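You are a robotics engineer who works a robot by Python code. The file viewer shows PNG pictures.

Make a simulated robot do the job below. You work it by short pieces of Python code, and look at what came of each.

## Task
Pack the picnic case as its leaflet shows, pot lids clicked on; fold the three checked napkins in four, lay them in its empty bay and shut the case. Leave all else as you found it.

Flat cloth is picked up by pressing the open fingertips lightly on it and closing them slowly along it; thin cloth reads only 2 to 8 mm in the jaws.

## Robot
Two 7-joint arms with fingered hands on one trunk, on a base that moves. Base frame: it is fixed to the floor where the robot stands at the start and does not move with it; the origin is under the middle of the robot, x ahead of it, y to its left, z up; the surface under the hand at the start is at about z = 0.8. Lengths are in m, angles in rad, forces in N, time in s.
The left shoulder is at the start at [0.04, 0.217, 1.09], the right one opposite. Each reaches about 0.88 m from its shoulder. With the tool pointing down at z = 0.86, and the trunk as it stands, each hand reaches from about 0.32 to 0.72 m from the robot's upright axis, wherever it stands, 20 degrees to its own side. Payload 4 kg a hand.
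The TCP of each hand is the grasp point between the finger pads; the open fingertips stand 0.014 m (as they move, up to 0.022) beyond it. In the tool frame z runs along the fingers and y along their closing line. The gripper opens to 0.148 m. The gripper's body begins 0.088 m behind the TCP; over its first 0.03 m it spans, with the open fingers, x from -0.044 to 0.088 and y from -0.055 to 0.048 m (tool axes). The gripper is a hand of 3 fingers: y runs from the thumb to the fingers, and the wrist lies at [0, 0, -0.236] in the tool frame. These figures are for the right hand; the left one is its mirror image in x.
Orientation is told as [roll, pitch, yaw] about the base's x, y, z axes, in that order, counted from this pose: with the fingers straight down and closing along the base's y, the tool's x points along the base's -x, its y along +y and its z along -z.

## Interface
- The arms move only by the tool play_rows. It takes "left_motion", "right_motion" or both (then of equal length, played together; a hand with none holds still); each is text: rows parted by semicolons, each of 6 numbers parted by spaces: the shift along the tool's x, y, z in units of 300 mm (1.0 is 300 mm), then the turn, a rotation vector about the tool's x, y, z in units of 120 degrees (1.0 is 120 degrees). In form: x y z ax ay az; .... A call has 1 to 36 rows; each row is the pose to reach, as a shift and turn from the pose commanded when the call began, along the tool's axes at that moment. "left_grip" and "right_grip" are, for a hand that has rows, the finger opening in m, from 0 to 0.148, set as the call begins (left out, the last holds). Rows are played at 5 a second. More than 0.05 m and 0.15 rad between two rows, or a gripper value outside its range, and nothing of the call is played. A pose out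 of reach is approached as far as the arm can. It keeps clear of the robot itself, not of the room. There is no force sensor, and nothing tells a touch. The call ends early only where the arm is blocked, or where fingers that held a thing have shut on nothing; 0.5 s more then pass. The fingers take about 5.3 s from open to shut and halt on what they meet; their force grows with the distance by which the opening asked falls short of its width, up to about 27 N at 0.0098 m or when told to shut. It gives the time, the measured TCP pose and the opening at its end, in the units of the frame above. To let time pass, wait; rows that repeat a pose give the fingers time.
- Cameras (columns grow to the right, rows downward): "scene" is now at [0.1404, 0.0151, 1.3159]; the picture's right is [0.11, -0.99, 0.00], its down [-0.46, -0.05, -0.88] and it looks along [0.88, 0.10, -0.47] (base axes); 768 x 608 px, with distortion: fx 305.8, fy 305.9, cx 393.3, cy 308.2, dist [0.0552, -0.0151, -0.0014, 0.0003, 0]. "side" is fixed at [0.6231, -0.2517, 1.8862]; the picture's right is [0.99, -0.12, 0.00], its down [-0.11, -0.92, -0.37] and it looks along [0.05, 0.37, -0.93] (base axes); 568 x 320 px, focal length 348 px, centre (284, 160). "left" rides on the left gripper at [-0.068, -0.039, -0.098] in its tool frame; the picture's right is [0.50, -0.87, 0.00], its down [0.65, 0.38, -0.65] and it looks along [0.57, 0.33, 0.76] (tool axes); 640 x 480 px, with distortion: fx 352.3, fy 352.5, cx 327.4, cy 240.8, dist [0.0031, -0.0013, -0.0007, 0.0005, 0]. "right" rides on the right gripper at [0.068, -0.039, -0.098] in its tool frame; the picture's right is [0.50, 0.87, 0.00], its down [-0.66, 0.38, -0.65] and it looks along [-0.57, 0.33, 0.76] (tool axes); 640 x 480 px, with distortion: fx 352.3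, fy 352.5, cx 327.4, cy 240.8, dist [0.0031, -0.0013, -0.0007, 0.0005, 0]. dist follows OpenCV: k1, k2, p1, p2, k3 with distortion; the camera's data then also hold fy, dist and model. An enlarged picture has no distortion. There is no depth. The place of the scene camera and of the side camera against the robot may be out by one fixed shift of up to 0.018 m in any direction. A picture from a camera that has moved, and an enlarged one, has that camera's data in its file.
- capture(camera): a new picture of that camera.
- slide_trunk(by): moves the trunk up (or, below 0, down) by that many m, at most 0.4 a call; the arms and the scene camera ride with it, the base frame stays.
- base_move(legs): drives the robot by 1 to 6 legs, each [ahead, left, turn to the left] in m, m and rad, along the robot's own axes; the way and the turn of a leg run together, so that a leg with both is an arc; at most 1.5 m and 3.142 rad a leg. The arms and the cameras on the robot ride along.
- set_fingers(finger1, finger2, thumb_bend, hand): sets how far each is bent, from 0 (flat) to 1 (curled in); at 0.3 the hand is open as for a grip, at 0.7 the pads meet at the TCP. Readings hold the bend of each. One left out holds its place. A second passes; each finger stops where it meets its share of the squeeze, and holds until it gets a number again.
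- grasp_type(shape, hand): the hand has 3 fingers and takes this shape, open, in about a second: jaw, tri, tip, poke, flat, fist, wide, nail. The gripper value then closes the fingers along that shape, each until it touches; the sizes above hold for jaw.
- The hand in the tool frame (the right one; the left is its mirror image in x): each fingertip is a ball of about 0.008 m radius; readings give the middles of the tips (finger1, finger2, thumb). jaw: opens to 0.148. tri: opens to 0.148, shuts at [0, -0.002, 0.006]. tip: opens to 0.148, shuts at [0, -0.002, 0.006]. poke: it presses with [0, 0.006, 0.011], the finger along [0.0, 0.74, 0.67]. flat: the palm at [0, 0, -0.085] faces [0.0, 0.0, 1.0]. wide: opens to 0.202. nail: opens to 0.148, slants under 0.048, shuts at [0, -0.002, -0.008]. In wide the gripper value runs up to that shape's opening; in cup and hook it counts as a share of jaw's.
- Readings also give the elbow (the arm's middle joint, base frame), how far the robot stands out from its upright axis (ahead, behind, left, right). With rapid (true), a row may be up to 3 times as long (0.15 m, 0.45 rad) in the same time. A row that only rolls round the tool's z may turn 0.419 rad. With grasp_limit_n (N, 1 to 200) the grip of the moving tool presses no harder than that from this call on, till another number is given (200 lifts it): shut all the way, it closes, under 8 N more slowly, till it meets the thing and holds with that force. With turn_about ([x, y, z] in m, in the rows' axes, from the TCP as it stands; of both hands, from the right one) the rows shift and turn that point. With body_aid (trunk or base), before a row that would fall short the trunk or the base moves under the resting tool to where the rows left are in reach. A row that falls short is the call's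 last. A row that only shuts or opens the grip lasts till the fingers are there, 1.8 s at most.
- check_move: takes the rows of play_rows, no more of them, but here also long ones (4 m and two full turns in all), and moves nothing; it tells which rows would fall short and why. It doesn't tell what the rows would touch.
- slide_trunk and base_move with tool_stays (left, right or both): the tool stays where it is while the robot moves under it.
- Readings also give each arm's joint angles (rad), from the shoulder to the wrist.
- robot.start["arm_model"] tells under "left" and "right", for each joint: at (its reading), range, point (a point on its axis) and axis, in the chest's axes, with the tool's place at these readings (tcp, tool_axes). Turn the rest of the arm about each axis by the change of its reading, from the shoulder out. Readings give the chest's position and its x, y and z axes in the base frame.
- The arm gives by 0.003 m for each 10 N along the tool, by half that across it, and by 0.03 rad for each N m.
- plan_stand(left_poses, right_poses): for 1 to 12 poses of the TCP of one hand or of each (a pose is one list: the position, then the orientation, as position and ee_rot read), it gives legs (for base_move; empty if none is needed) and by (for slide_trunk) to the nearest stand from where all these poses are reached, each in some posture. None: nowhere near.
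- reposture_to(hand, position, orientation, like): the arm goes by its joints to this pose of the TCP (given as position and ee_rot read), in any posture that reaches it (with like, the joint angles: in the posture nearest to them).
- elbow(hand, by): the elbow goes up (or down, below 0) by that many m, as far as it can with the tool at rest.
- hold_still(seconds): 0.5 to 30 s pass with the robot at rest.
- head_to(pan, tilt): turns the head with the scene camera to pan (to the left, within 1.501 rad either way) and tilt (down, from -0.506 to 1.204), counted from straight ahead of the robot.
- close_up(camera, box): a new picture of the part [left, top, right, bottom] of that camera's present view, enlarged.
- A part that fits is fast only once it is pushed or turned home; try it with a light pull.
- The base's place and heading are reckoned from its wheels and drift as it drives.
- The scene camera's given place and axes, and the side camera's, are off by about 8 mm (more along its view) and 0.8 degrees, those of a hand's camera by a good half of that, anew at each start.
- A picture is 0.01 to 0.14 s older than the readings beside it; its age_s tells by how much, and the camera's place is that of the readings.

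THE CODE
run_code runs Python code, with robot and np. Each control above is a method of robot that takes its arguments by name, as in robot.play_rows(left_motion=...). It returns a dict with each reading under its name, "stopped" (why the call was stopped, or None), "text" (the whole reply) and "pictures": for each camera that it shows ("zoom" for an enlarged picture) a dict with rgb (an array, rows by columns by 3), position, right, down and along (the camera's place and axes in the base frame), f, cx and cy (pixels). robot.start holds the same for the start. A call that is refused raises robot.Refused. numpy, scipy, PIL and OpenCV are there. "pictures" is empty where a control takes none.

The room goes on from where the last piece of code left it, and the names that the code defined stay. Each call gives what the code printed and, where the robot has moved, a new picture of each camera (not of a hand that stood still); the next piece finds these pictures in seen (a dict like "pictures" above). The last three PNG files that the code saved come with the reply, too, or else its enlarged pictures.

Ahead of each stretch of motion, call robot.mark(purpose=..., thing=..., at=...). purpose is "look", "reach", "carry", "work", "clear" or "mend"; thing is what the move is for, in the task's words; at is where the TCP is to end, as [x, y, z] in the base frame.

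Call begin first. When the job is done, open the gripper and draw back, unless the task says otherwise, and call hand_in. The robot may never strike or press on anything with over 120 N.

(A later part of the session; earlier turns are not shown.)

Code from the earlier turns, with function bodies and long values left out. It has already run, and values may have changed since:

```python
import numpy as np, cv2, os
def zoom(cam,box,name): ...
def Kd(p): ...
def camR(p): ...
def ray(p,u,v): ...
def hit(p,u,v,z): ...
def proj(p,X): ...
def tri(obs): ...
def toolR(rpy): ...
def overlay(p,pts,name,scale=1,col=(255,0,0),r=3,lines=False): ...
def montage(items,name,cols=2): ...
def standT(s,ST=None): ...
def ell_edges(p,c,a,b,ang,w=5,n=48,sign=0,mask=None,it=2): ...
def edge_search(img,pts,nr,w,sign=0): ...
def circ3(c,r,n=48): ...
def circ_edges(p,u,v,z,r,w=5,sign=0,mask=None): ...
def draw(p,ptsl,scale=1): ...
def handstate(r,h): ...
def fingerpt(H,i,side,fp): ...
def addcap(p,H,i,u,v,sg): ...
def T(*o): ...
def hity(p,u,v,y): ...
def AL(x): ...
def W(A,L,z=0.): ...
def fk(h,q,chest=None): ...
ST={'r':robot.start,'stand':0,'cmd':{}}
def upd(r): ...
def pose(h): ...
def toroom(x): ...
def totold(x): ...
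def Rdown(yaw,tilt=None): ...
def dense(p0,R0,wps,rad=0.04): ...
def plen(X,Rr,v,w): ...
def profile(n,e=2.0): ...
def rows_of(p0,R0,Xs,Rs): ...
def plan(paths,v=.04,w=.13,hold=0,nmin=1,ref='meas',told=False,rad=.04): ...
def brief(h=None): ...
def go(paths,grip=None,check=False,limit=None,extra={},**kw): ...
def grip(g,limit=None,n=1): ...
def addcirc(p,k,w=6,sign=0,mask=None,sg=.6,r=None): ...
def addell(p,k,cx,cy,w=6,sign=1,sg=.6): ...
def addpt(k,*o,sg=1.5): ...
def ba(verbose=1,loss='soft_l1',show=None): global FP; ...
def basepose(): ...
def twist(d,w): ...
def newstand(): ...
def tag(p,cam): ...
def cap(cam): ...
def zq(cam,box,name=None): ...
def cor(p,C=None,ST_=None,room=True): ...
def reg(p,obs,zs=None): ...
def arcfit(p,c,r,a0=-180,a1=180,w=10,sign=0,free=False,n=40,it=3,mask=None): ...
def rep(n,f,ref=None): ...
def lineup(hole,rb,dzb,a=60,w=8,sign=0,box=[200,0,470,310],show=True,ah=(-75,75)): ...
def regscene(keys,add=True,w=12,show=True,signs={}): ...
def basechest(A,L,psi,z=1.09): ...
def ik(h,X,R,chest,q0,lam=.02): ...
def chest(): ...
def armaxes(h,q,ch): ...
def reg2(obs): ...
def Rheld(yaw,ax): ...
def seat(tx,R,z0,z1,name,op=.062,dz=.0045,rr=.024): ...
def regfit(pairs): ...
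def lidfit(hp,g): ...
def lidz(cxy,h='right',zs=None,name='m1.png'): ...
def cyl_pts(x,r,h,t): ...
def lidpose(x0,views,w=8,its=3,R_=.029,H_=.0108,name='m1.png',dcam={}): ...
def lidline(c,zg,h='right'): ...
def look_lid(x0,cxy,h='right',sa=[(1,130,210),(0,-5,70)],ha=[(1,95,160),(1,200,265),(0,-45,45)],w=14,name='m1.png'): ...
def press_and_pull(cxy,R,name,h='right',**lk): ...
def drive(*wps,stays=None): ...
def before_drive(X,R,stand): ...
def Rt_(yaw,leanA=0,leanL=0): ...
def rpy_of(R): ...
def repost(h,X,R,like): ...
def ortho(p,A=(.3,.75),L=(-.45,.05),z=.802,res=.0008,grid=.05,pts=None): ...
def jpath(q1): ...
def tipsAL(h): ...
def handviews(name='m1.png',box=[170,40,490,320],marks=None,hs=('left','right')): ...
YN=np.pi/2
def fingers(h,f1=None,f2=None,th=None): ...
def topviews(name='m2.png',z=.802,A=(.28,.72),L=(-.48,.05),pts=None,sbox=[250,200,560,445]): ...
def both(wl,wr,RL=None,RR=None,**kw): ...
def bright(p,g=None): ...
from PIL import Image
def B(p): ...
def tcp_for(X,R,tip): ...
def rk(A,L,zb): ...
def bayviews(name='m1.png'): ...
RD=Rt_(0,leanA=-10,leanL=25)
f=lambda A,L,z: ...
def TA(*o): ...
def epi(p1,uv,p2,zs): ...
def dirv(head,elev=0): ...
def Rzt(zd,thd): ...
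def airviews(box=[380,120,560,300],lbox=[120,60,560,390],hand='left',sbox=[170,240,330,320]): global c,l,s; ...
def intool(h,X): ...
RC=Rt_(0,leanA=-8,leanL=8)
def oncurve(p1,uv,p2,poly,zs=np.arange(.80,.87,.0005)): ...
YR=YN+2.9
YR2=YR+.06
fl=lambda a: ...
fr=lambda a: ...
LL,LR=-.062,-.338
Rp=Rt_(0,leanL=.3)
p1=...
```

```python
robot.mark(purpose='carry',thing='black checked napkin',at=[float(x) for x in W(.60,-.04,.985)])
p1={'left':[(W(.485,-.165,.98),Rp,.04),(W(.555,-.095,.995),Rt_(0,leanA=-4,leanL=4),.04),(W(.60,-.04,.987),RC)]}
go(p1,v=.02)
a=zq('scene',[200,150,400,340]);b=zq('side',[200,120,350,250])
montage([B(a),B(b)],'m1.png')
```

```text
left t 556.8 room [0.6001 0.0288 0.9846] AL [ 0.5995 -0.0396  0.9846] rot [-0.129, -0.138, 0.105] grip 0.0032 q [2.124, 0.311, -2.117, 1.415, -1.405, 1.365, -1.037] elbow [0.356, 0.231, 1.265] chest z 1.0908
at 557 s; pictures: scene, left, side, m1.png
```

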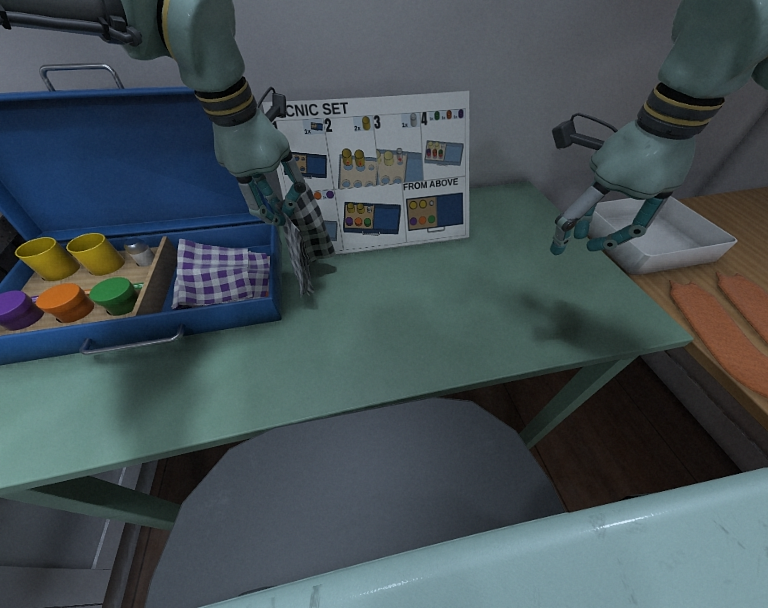

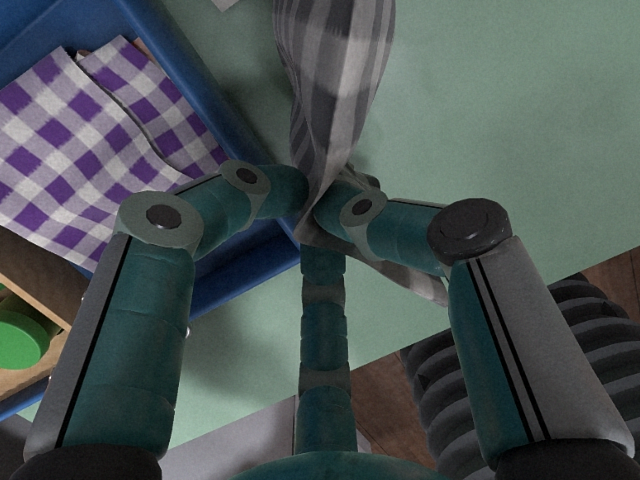

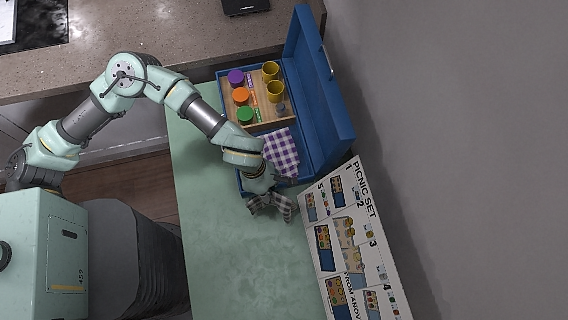

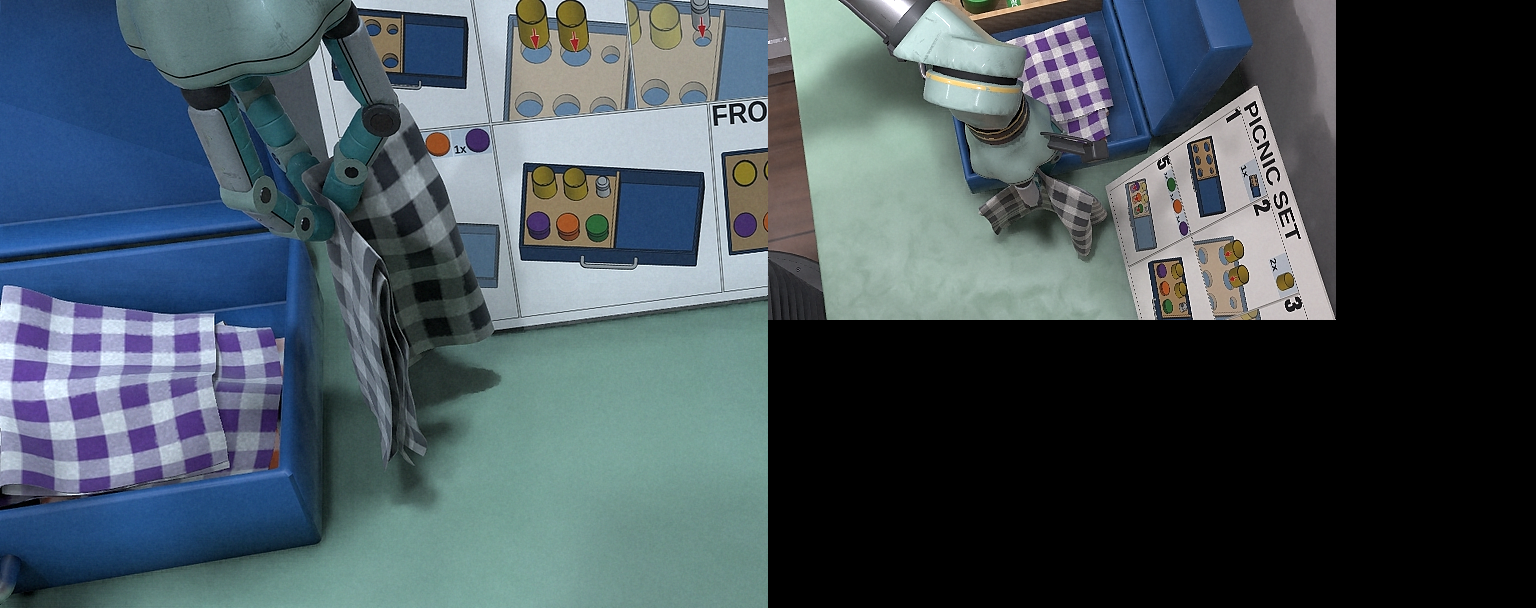

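```python
robot.mark(purpose='carry',thing='black checked napkin',at=[float(x) for x in W(.638,.18,.885)])
p1={'left':[(W(.612,-.005,.972),Rt_(0,leanA=-10,leanL=12),.02),(W(.63,.06,.95),Rt_(0,leanA=-10,leanL=18),.03),(W(.636,.13,.918),Rt_(0,leanA=-10,leanL=24),.03),(W(.638,.18,.888),RD)]}
go(p1,v=.018,w=.1)
bayviews()
```

```text
left t 560.9 room [0.6135 0.2513 0.8871] AL [0.6381 0.1799 0.8871] rot [-0.447, -0.166, 0.134] grip 0.0029 q [1.833, 0.82, -2.04, 1.25, -1.267, 1.251, -1.674] elbow [0.296, 0.388, 1.147] chest z 1.0902
at 561 s; pictures: scene, left, side, m1.png
```

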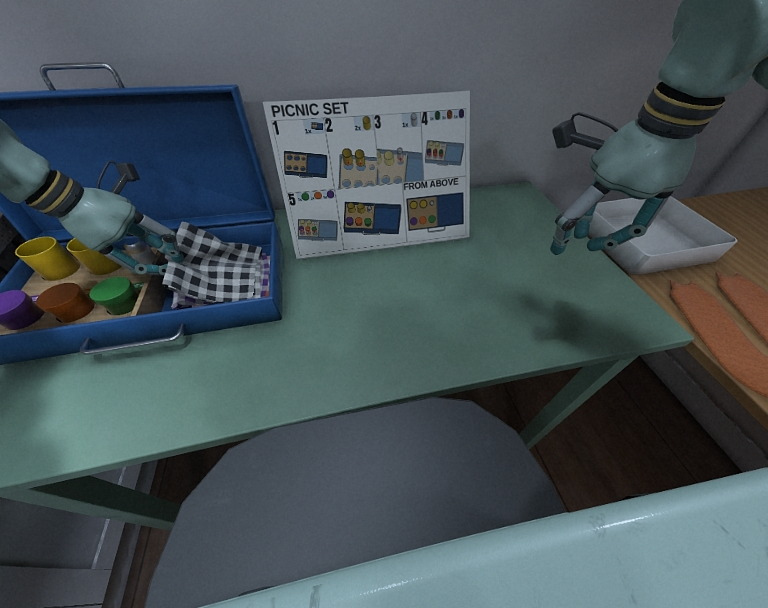

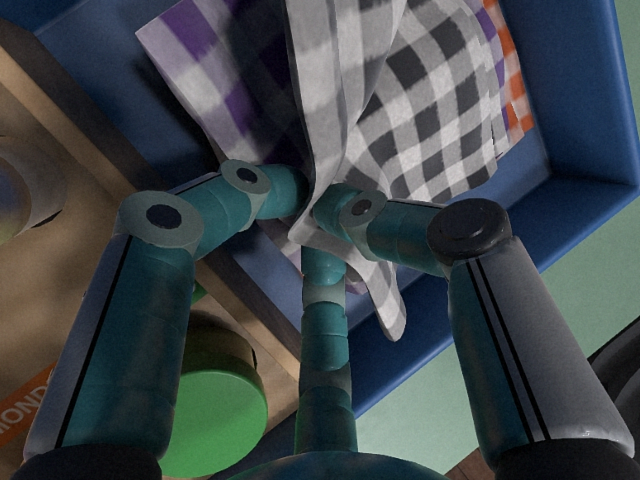

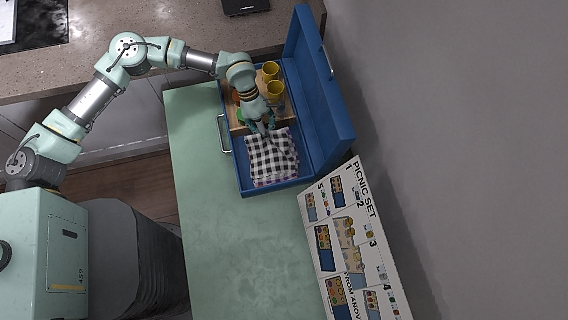

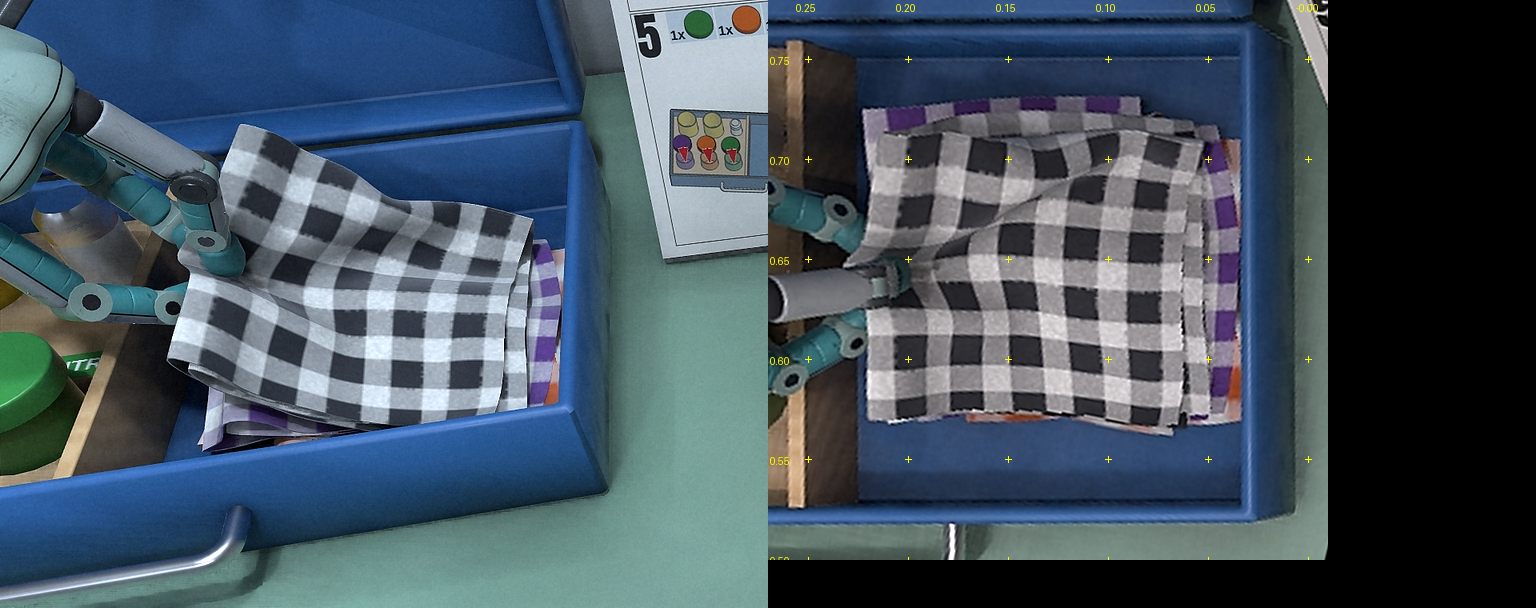

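```python
go({'left':[(W(.638,.177,.875),RD)]},v=.012)
robot.mark(purpose='clear',thing='black checked napkin',at=[float(x) for x in W(.636,.19,.93)])
fingers('left',th=.50)
go({'left':[(W(.636,.19,.935),RD)]},v=.02)
bayviews()
hc=zq('scene',[20,45,150,115]);hs=zq('side',[300,25,360,100])
Image.fromarray(B(hc)).save('z1.png');Image.fromarray(B(hs)).resize((1136,640),Image.LANCZOS).save('z2.png')
```

```text
left t 562.9 room [0.6135 0.2486 0.8745] AL [0.6378 0.1772 0.8745] rot [-0.44, -0.171, 0.14] grip 0.0029 q [1.812, 0.822, -2.039, 1.269, -1.278, 1.211, -1.642] elbow [0.297, 0.389, 1.142] chest z 1.0902
left t 564.4 bend [0.67, 0.67, 0.58] tips [[-0.0126, 0.0079, 0.0061], [0.0122, 0.0071, 0.0058], [0.0004, -0.0307, 0.0064]] w 0.0253 z 0.8751
left t 566.3 room [0.6099 0.2614 0.9343] AL [0.6357 0.1903 0.9343] rot [-0.44, -0.171, 0.14] grip 0.0385 q [1.936, 0.827, -2.068, 1.241, -1.269, 1.342, -1.696] elbow [0.287, 0.39, 1.173] chest z 1.091
at 566 s; pictures: scene, left, side, m1.png, z1.png, z2.png
```

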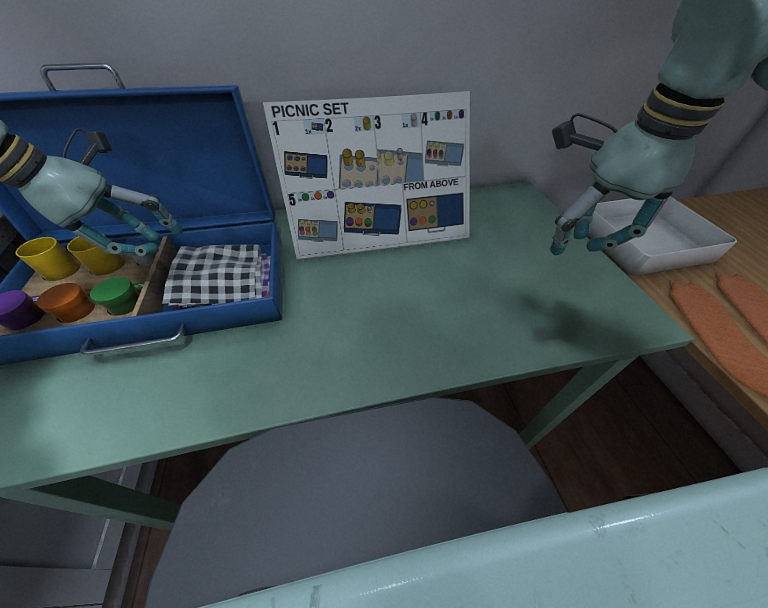

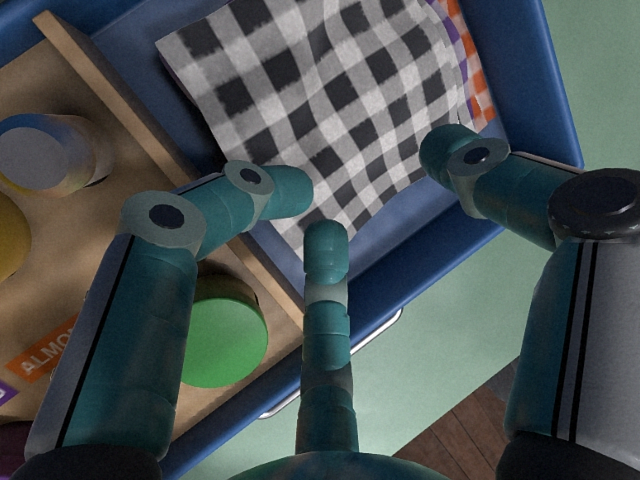

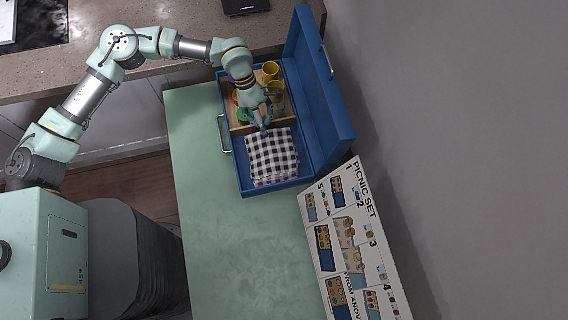

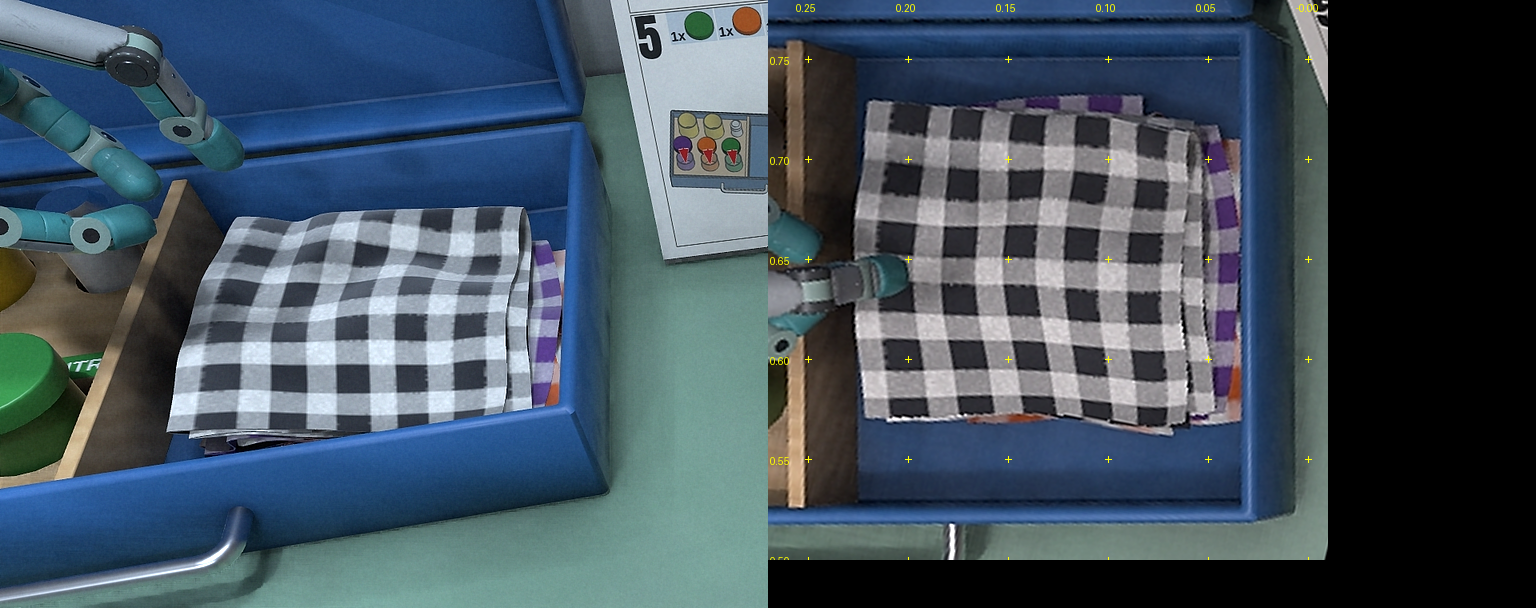

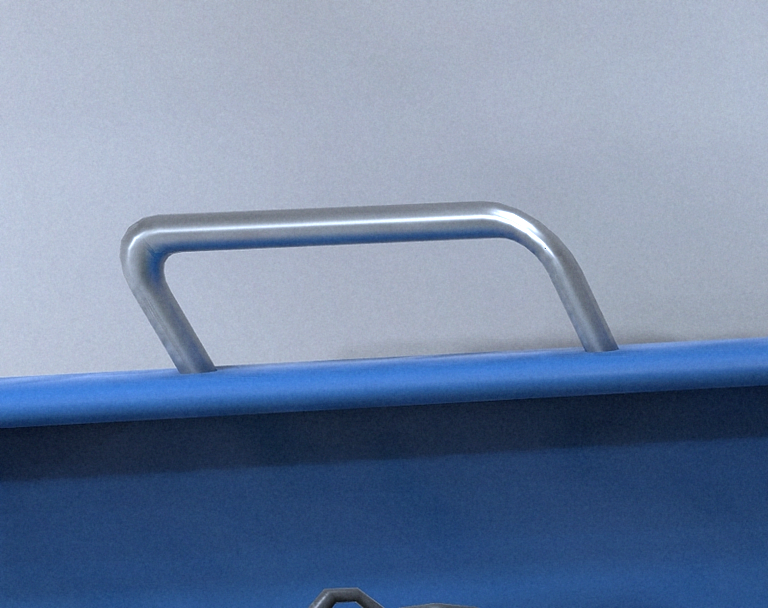

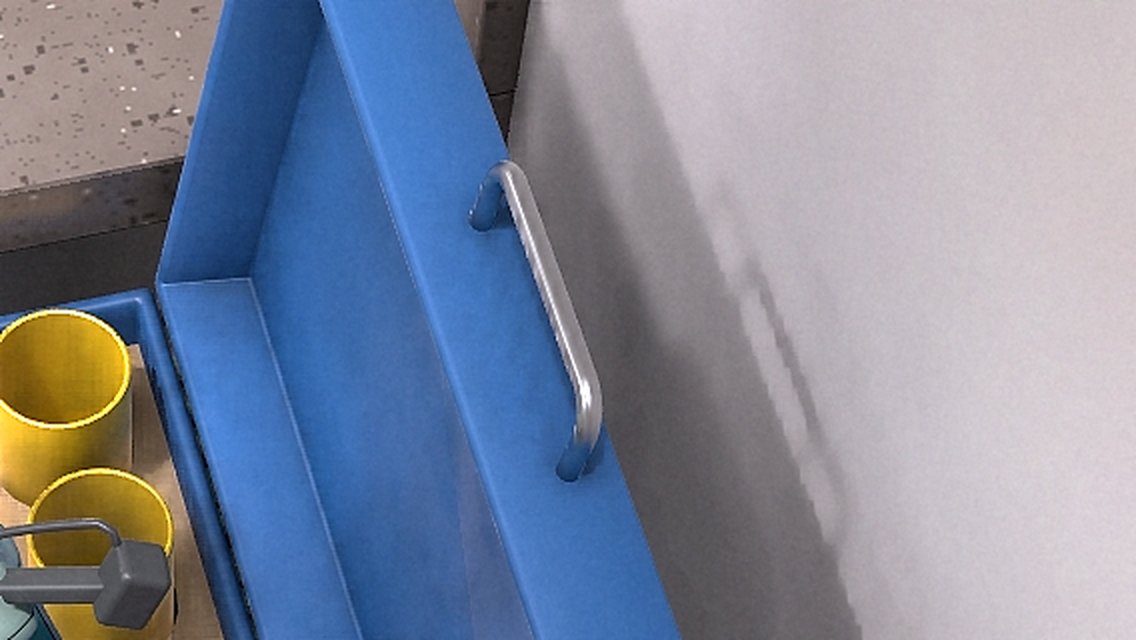

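```python
print('foot L',TA((hc,197,371),(hs,241,111)),'foot R',TA((hc,601,350),(hs,285,235)))
bar=[(255,88),(295,200),(297,210)]
for uv in [(200,233),(330,227),(460,221)]: print('bar',oncurve(hc,uv,hs,bar,zs=np.arange(1.08,1.16,.0002)))
rim=[(163,0),(270,320)]
for uv in [(100,405),(400,390),(700,375)]: print('rim',oncurve(hc,uv,hs,rim,zs=np.arange(1.05,1.14,.0002)))
back=[(230,0),(340,320)]
for uv in [(100,372),(400,357),(700,341)]: print('back',oncurve(hc,uv,hs,back,zs=np.arange(1.05,1.14,.0002)))
a=zq('scene',[215,75,300,245]);b=zq('side',[280,110,370,200])
Image.fromarray(B(a)).save('z1.png');Image.fromarray(B(b)).resize((1136,640),Image.LANCZOS).save('z2.png')
pp=zq('scene',[0,215,175,345]);Image.fromarray(B(pp)).save('z3.png')
```

```text
foot L (array([0.83 , 0.293, 1.095]), array([0.0003, 0.0003])) foot R (array([0.831, 0.193, 1.095]), array([0., 0.]))
bar (array([0.834, 0.273, 1.125]), np.float64(0.3))
bar (array([0.835, 0.243, 1.125]), np.float64(1.4))
bar (array([0.835, 0.212, 1.125]), np.float64(1.5))
rim (array([0.803, 0.305, 1.096]), np.float64(4.0))
rim (array([0.804, 0.234, 1.095]), np.float64(1.4))
rim (array([0.804, 0.161, 1.095]), np.float64(1.2))
back (array([0.849, 0.327, 1.092]), np.float64(2.7))
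back (array([0.849, 0.252, 1.092]), np.float64(2.7))
back (array([0.849, 0.174, 1.092]), np.float64(3.9))
at 566 s; pictures: z1.png, z2.png, z3.png
```

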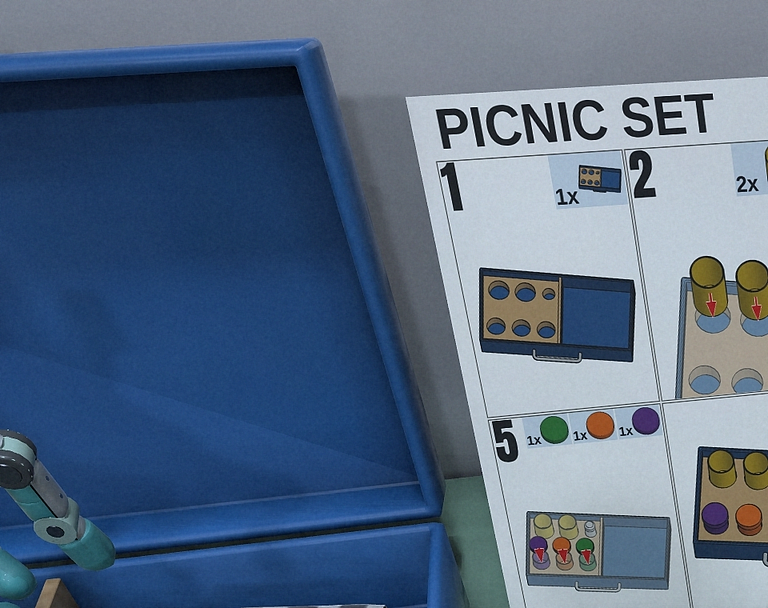

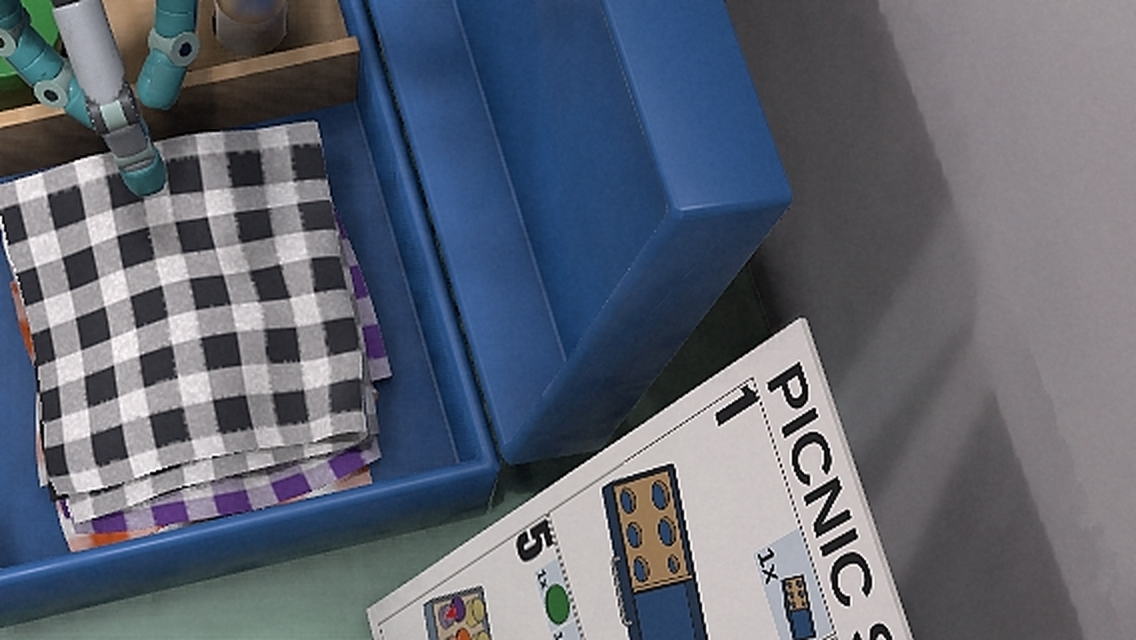

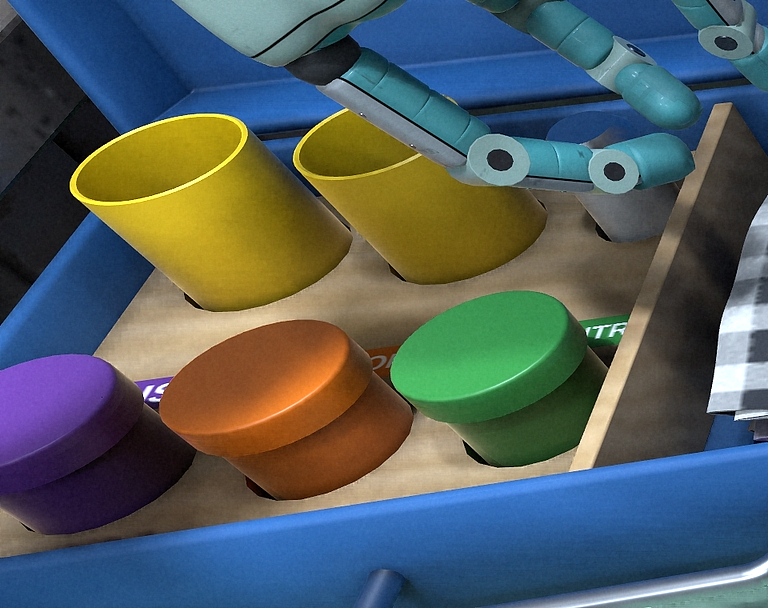

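```python
print('hinge',TA((a,441,518),(b,251,229)),'rim top',TA((a,312,42),(b,337,105)))
BAR=W(.835,.243,1.125);HG=W(.757,.243,.864)
Rl=lambda psi:Rt_(YN,leanA=-psi)
R0=Rl(63)
robot.mark(purpose='reach',thing='lid of the picnic case',at=[float(x) for x in BAR])
p1={'left':[(W(.66,.21,1.06),Rt_(.7,leanA=-32,leanL=12),.04),(W(.73,.243,1.15),Rl(58),.03),(BAR+.008*R0[:,1]-.04*R0[:,2],R0)]}
go(p1,check=True)
go({'left':p1['left']+[(BAR+.002*R0[:,1]+.009*R0[:,2],R0)]},check=True)
go(p1,v=.028,w=.12)
l=zq('left',[130,20,530,320]);Image.fromarray(B(l)).save('z1.png')
print(intool('left',BAR),proj(cor(l),np.array([BAR+W(0,d,0) for d in (-.03,0,.03)])))
```

```text
hinge (array([0.763, 0.014, 0.864]), array([0.0017, 0.0017])) rim top (array([0.803, 0.011, 1.102]), array([0.0029, 0.0029]))
17 rows: every row is in reach
left fingertips at the last pose, as now bent (base frame): [[0.772, 0.334, 1.127], [0.774, 0.309, 1.127], [0.797, 0.323, 1.173]]
18 rows: every row is in reach
left fingertips at the last pose, as now bent (base frame): [[0.818, 0.338, 1.11], [0.821, 0.313, 1.11], [0.843, 0.328, 1.157]]
left t 570.5 room [0.7633 0.3312 1.1367] AL [0.796  0.2422 1.1367] rot [-1.098, 0.0, 1.663] grip 0.0385 q [2.138, 0.738, -2.11, 1.255, -2.005, 0.728, 0.588] elbow [0.286, 0.365, 1.233] chest z 1.0903
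[-0.001  -0.0073  0.04  ] [[385.751  299.6068]
 [338.339  221.721 ]
 [279.1425 124.4761]]
at 570 s; pictures: scene, left, side, z1.png
```

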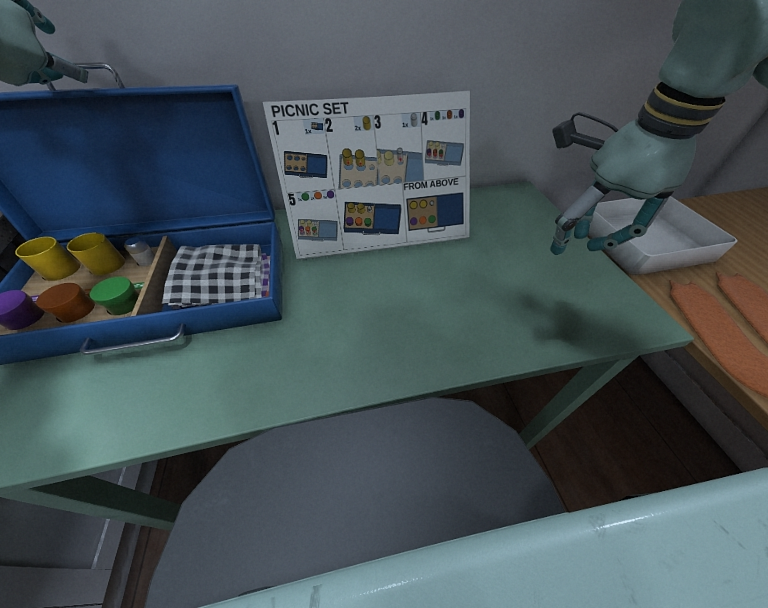

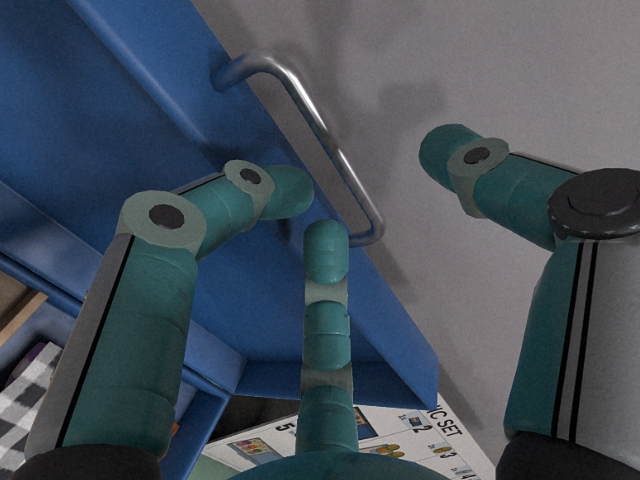

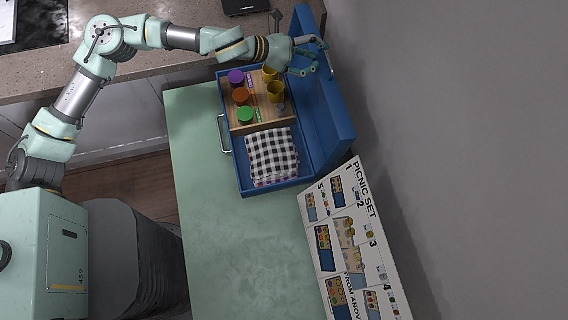

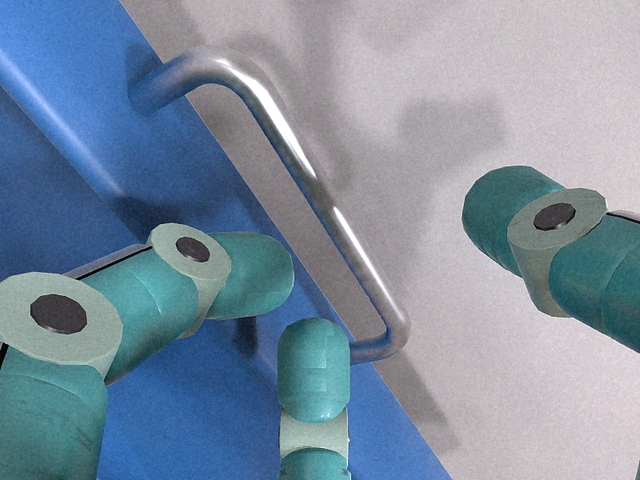

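```python
go({'left':[(BAR+.008*R0[:,1]-.004*R0[:,2],R0,.003),(BAR+.002*R0[:,1]+.009*R0[:,2],R0)]},v=.012)
fingers('left',th=.73)
l=zq('left',[170,60,490,300]);Image.fromarray(B(l)).save('z1.png')
HA,HZ=.758,.863;RB_=np.hypot(.835-HA,1.125-HZ);a0=np.degrees(np.arctan2(.835-HA,1.125-HZ))
def arc(t):
    a=np.radians(a0-t);R=Rl(63-18*min(t,100)/100)
    return (W(HA+RB_*np.sin(a),.243,HZ+RB_*np.cos(a))+.002*R[:,1]+.009*R[:,2],R)
robot.mark(purpose='work',thing='lid of the picnic case',at=[float(x) for x in arc(100)[0]])
go({'left':[arc(t) for t in range(5,101,5)]},check=True,v=.02)
go({'left':[arc(t) for t in range(4,41,4)]},v=.016)
l=zq('left',[130,20,530,320]);Image.fromarray(B(l)).save('z2.png')
```

```text
left t 572.5 room [0.8093 0.3375 1.1188] AL [0.8425 0.2433 1.1188] rot [-1.096, 0.0, 1.672] grip 0.0385 q [2.005, 0.625, -2.042, 0.979, -1.848, 0.672, 0.403] elbow [0.326, 0.333, 1.21] chest z 1.0903
left t 573.9 bend [0.67, 0.67, 0.67] tips [[-0.0126, 0.0079, 0.0061], [0.0122, 0.0071, 0.0058], [0.0, -0.0158, 0.0066]] w 0.0113 z 1.1189
26 rows: every row is in reach
left fingertips at the last pose, as now bent (base frame): [[0.467, 0.305, 0.874], [0.469, 0.28, 0.874], [0.485, 0.293, 0.89]]
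left t 577.1 room [0.6229 0.3159 1.1053] AL [0.6548 0.243  1.1053] rot [-0.981, -0.003, 1.669] grip 0.0011 q [2.358, 1.021, -2.171, 1.855, -2.257, 1.054, 0.742] elbow [0.191, 0.43, 1.229] chest z 1.0902
at 577 s; pictures: scene, left, side, z1.png, z2.png
```

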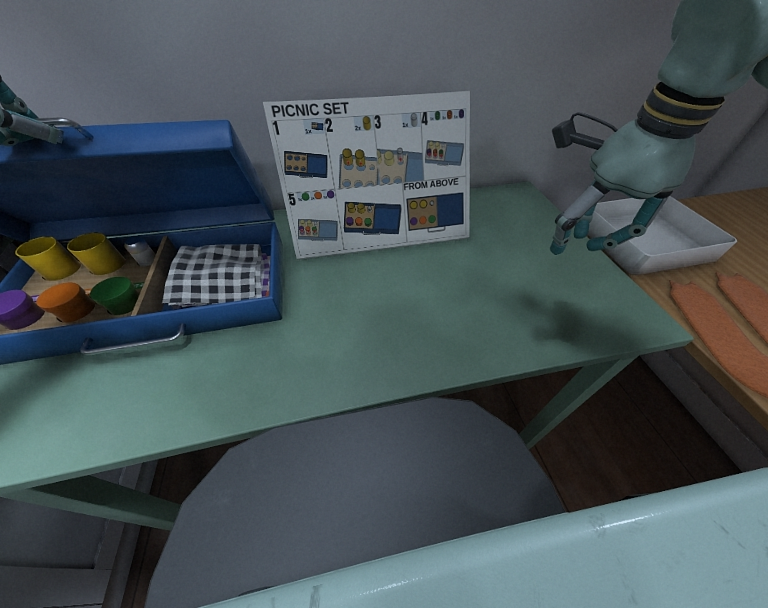

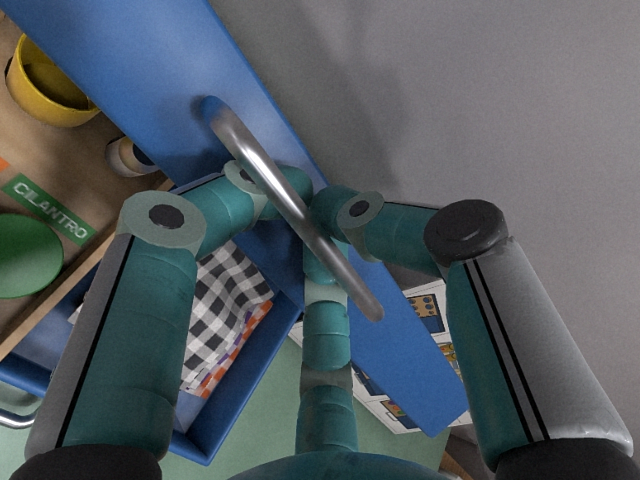

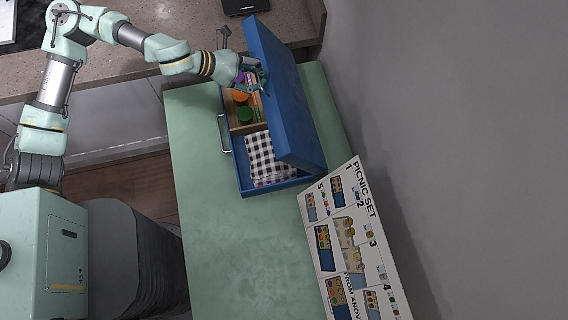

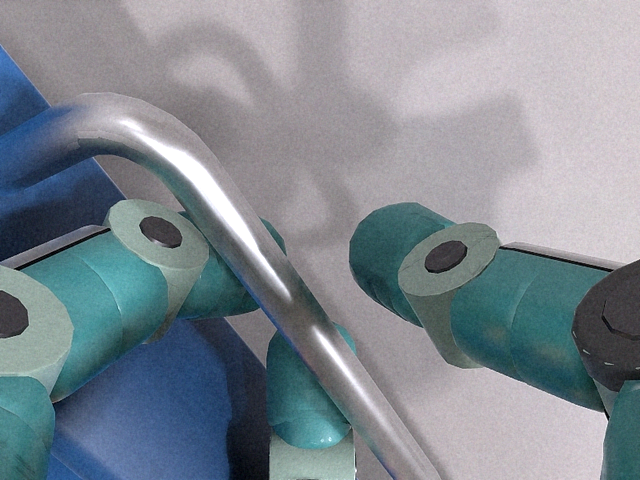

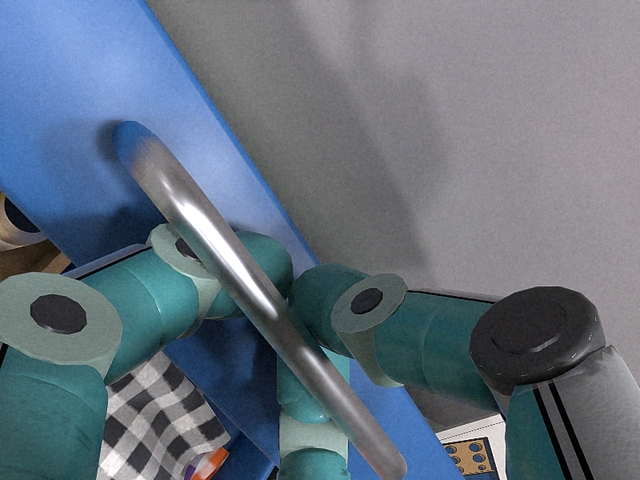

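```python
go({'left':[arc(t) for t in list(range(44,97,4))+[98]]},v=.016)
l=zq('left',[130,20,530,320]);Image.fromarray(B(l)).save('z2.png')
a=zq('scene',[170,200,310,345]);Image.fromarray(B(a)).save('z1.png')
```

```text
left t 581.7 room [0.4634 0.2978 0.8951] AL [0.4943 0.2431 0.8951] rot [-0.794, 0.009, 1.672] grip 0.005 q [2.002, 1.386, -2.178, 2.429, -2.793, 1.265, 0.981] elbow [0.116, 0.481, 1.114] chest z 1.0906
at 582 s; pictures: scene, left, side, z2.png, z1.png
```

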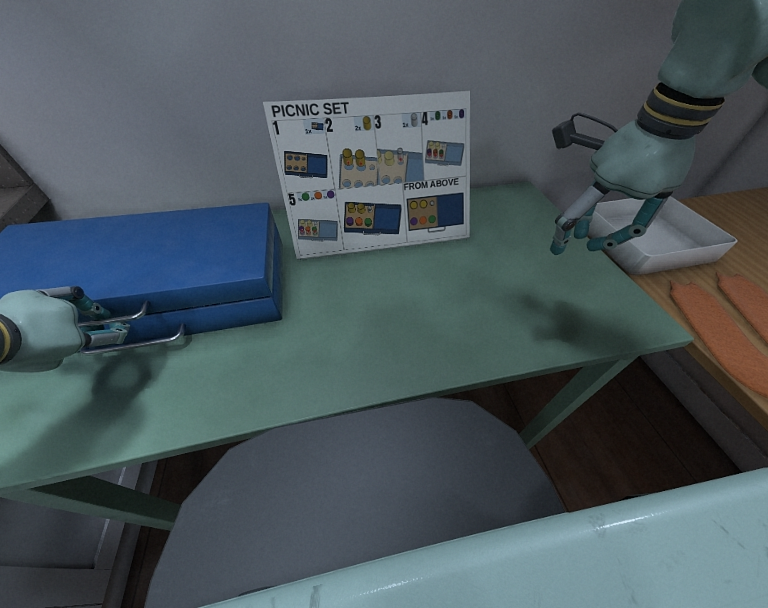

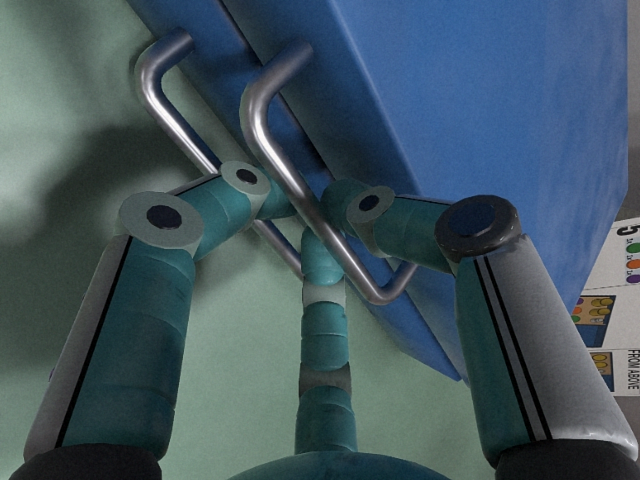

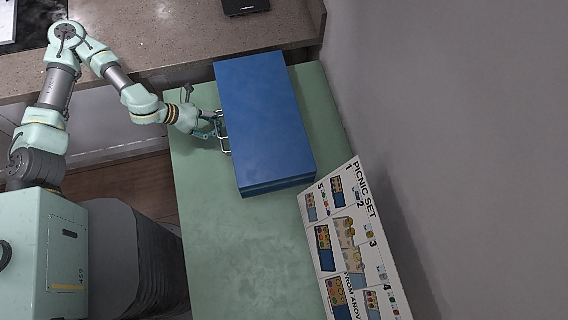

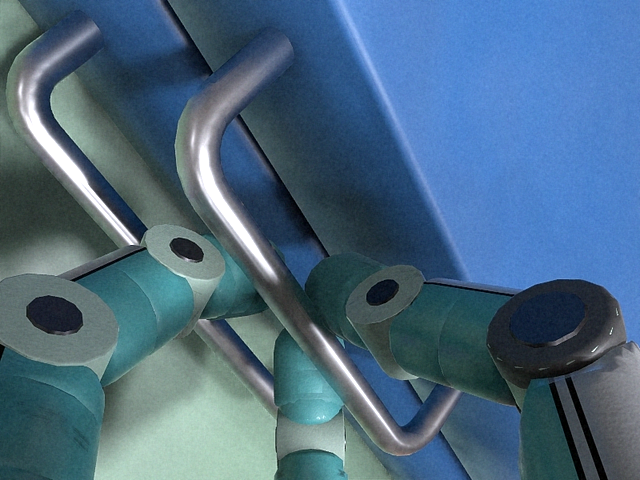

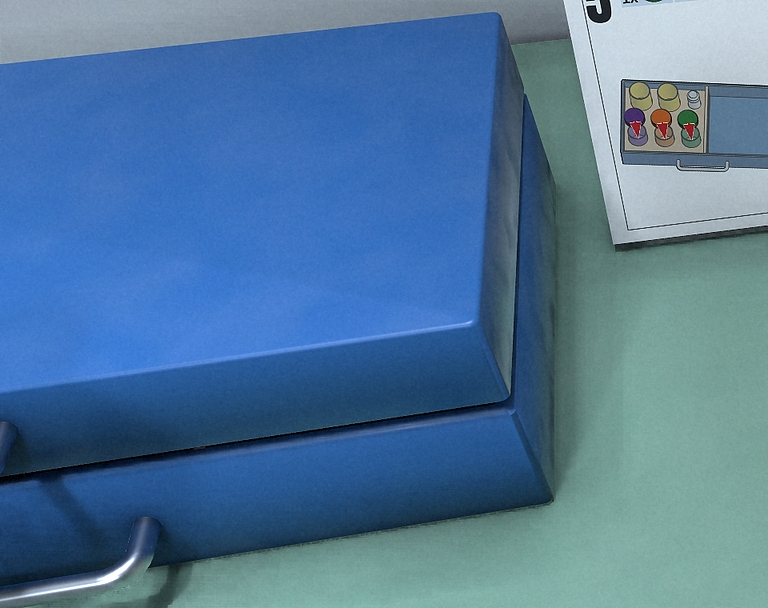

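```python
go({'left':[arc(99.5),arc(101)]},v=.005)
print(AL(arc(101)[0]),ST['r']['left_bend'])
l=zq('left',[130,20,530,320]);Image.fromarray(B(l)).save('z2.png')
a=zq('scene',[170,200,310,345]);Image.fromarray(B(a)).save('z1.png')
```

```text
left t 583.4 room [0.4621 0.2968 0.885 ] AL [0.4929 0.2423 0.885 ] rot [-0.791, -0.005, 1.663] grip 0.0043 q [1.969, 1.381, -2.185, 2.428, -2.831, 1.257, 0.993] elbow [0.119, 0.48, 1.112] chest z 1.0906
[0.4911 0.243  0.8808] [0.67, 0.67, 0.7]
at 583 s; pictures: scene, left, side, z2.png, z1.png
```

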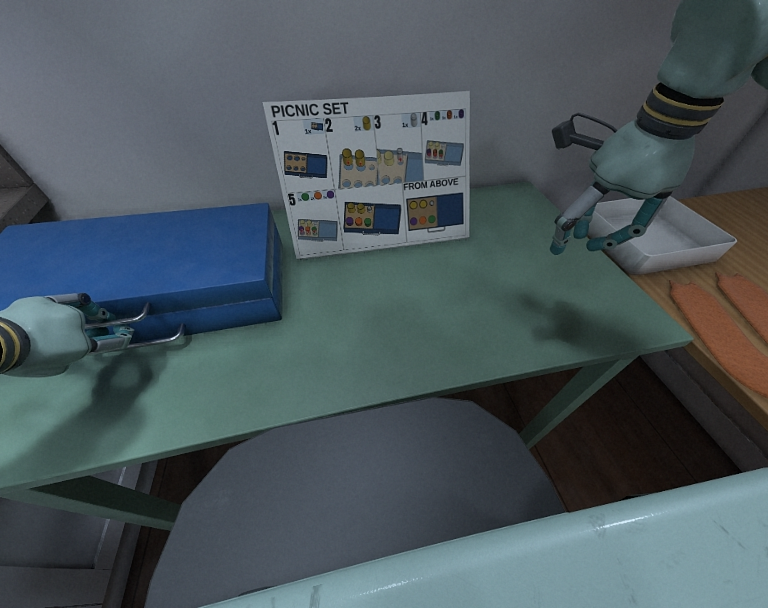

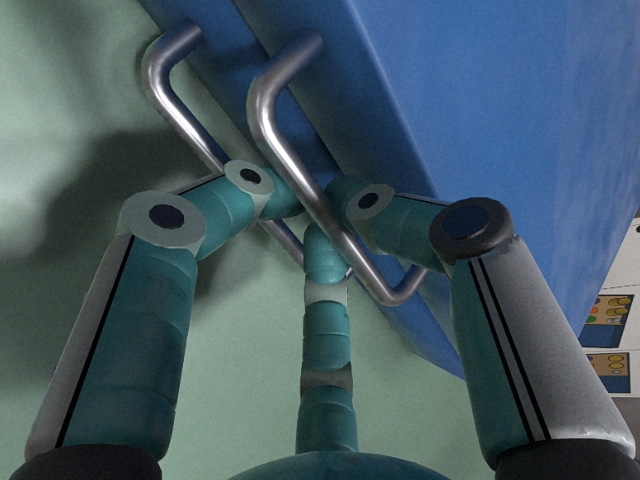

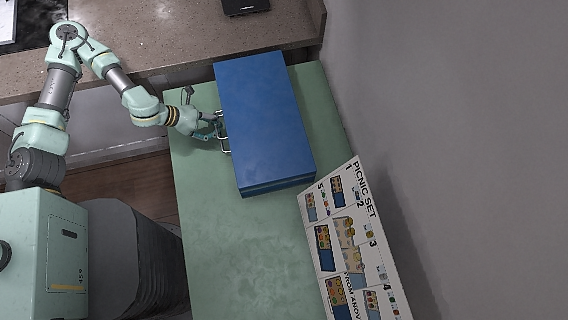

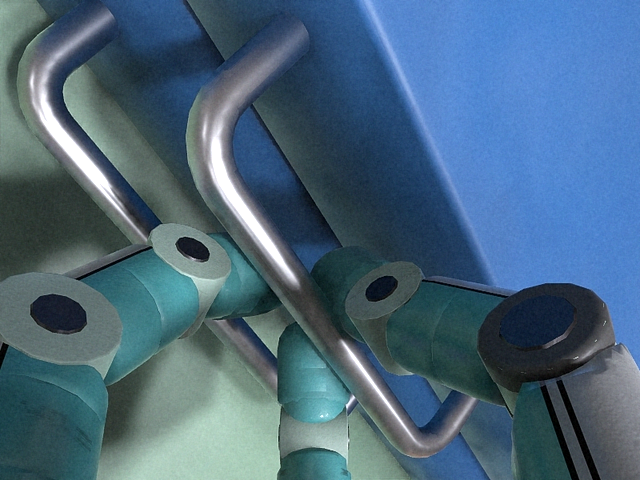

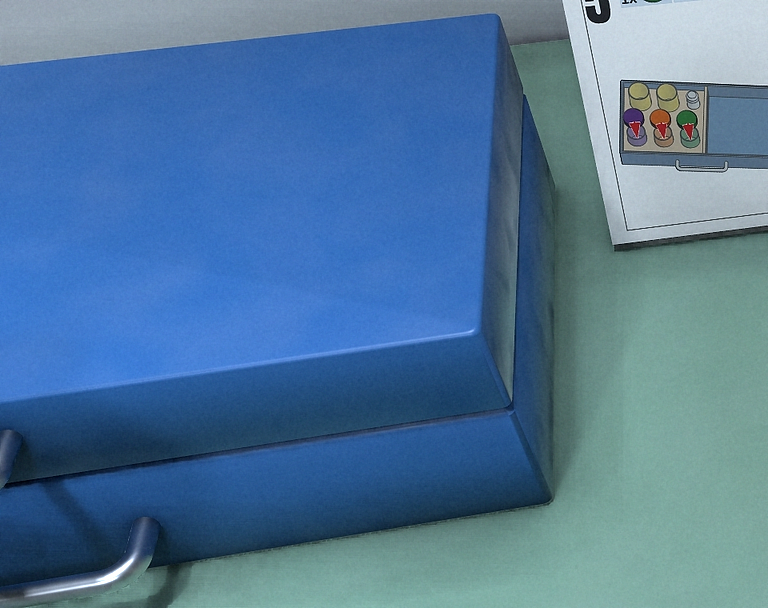

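```python
a1=zq('scene',[245,280,290,315]);a2=zq('scene',[252,198,297,233])
montage([B(a1),B(a2)],'m1.png')
b=zq('side',[225,150,330,210]);Image.fromarray(B(b)).resize((1136,640),Image.LANCZOS).save('z2.png')
```

```text
at 583 s; pictures: m1.png, z2.png
```

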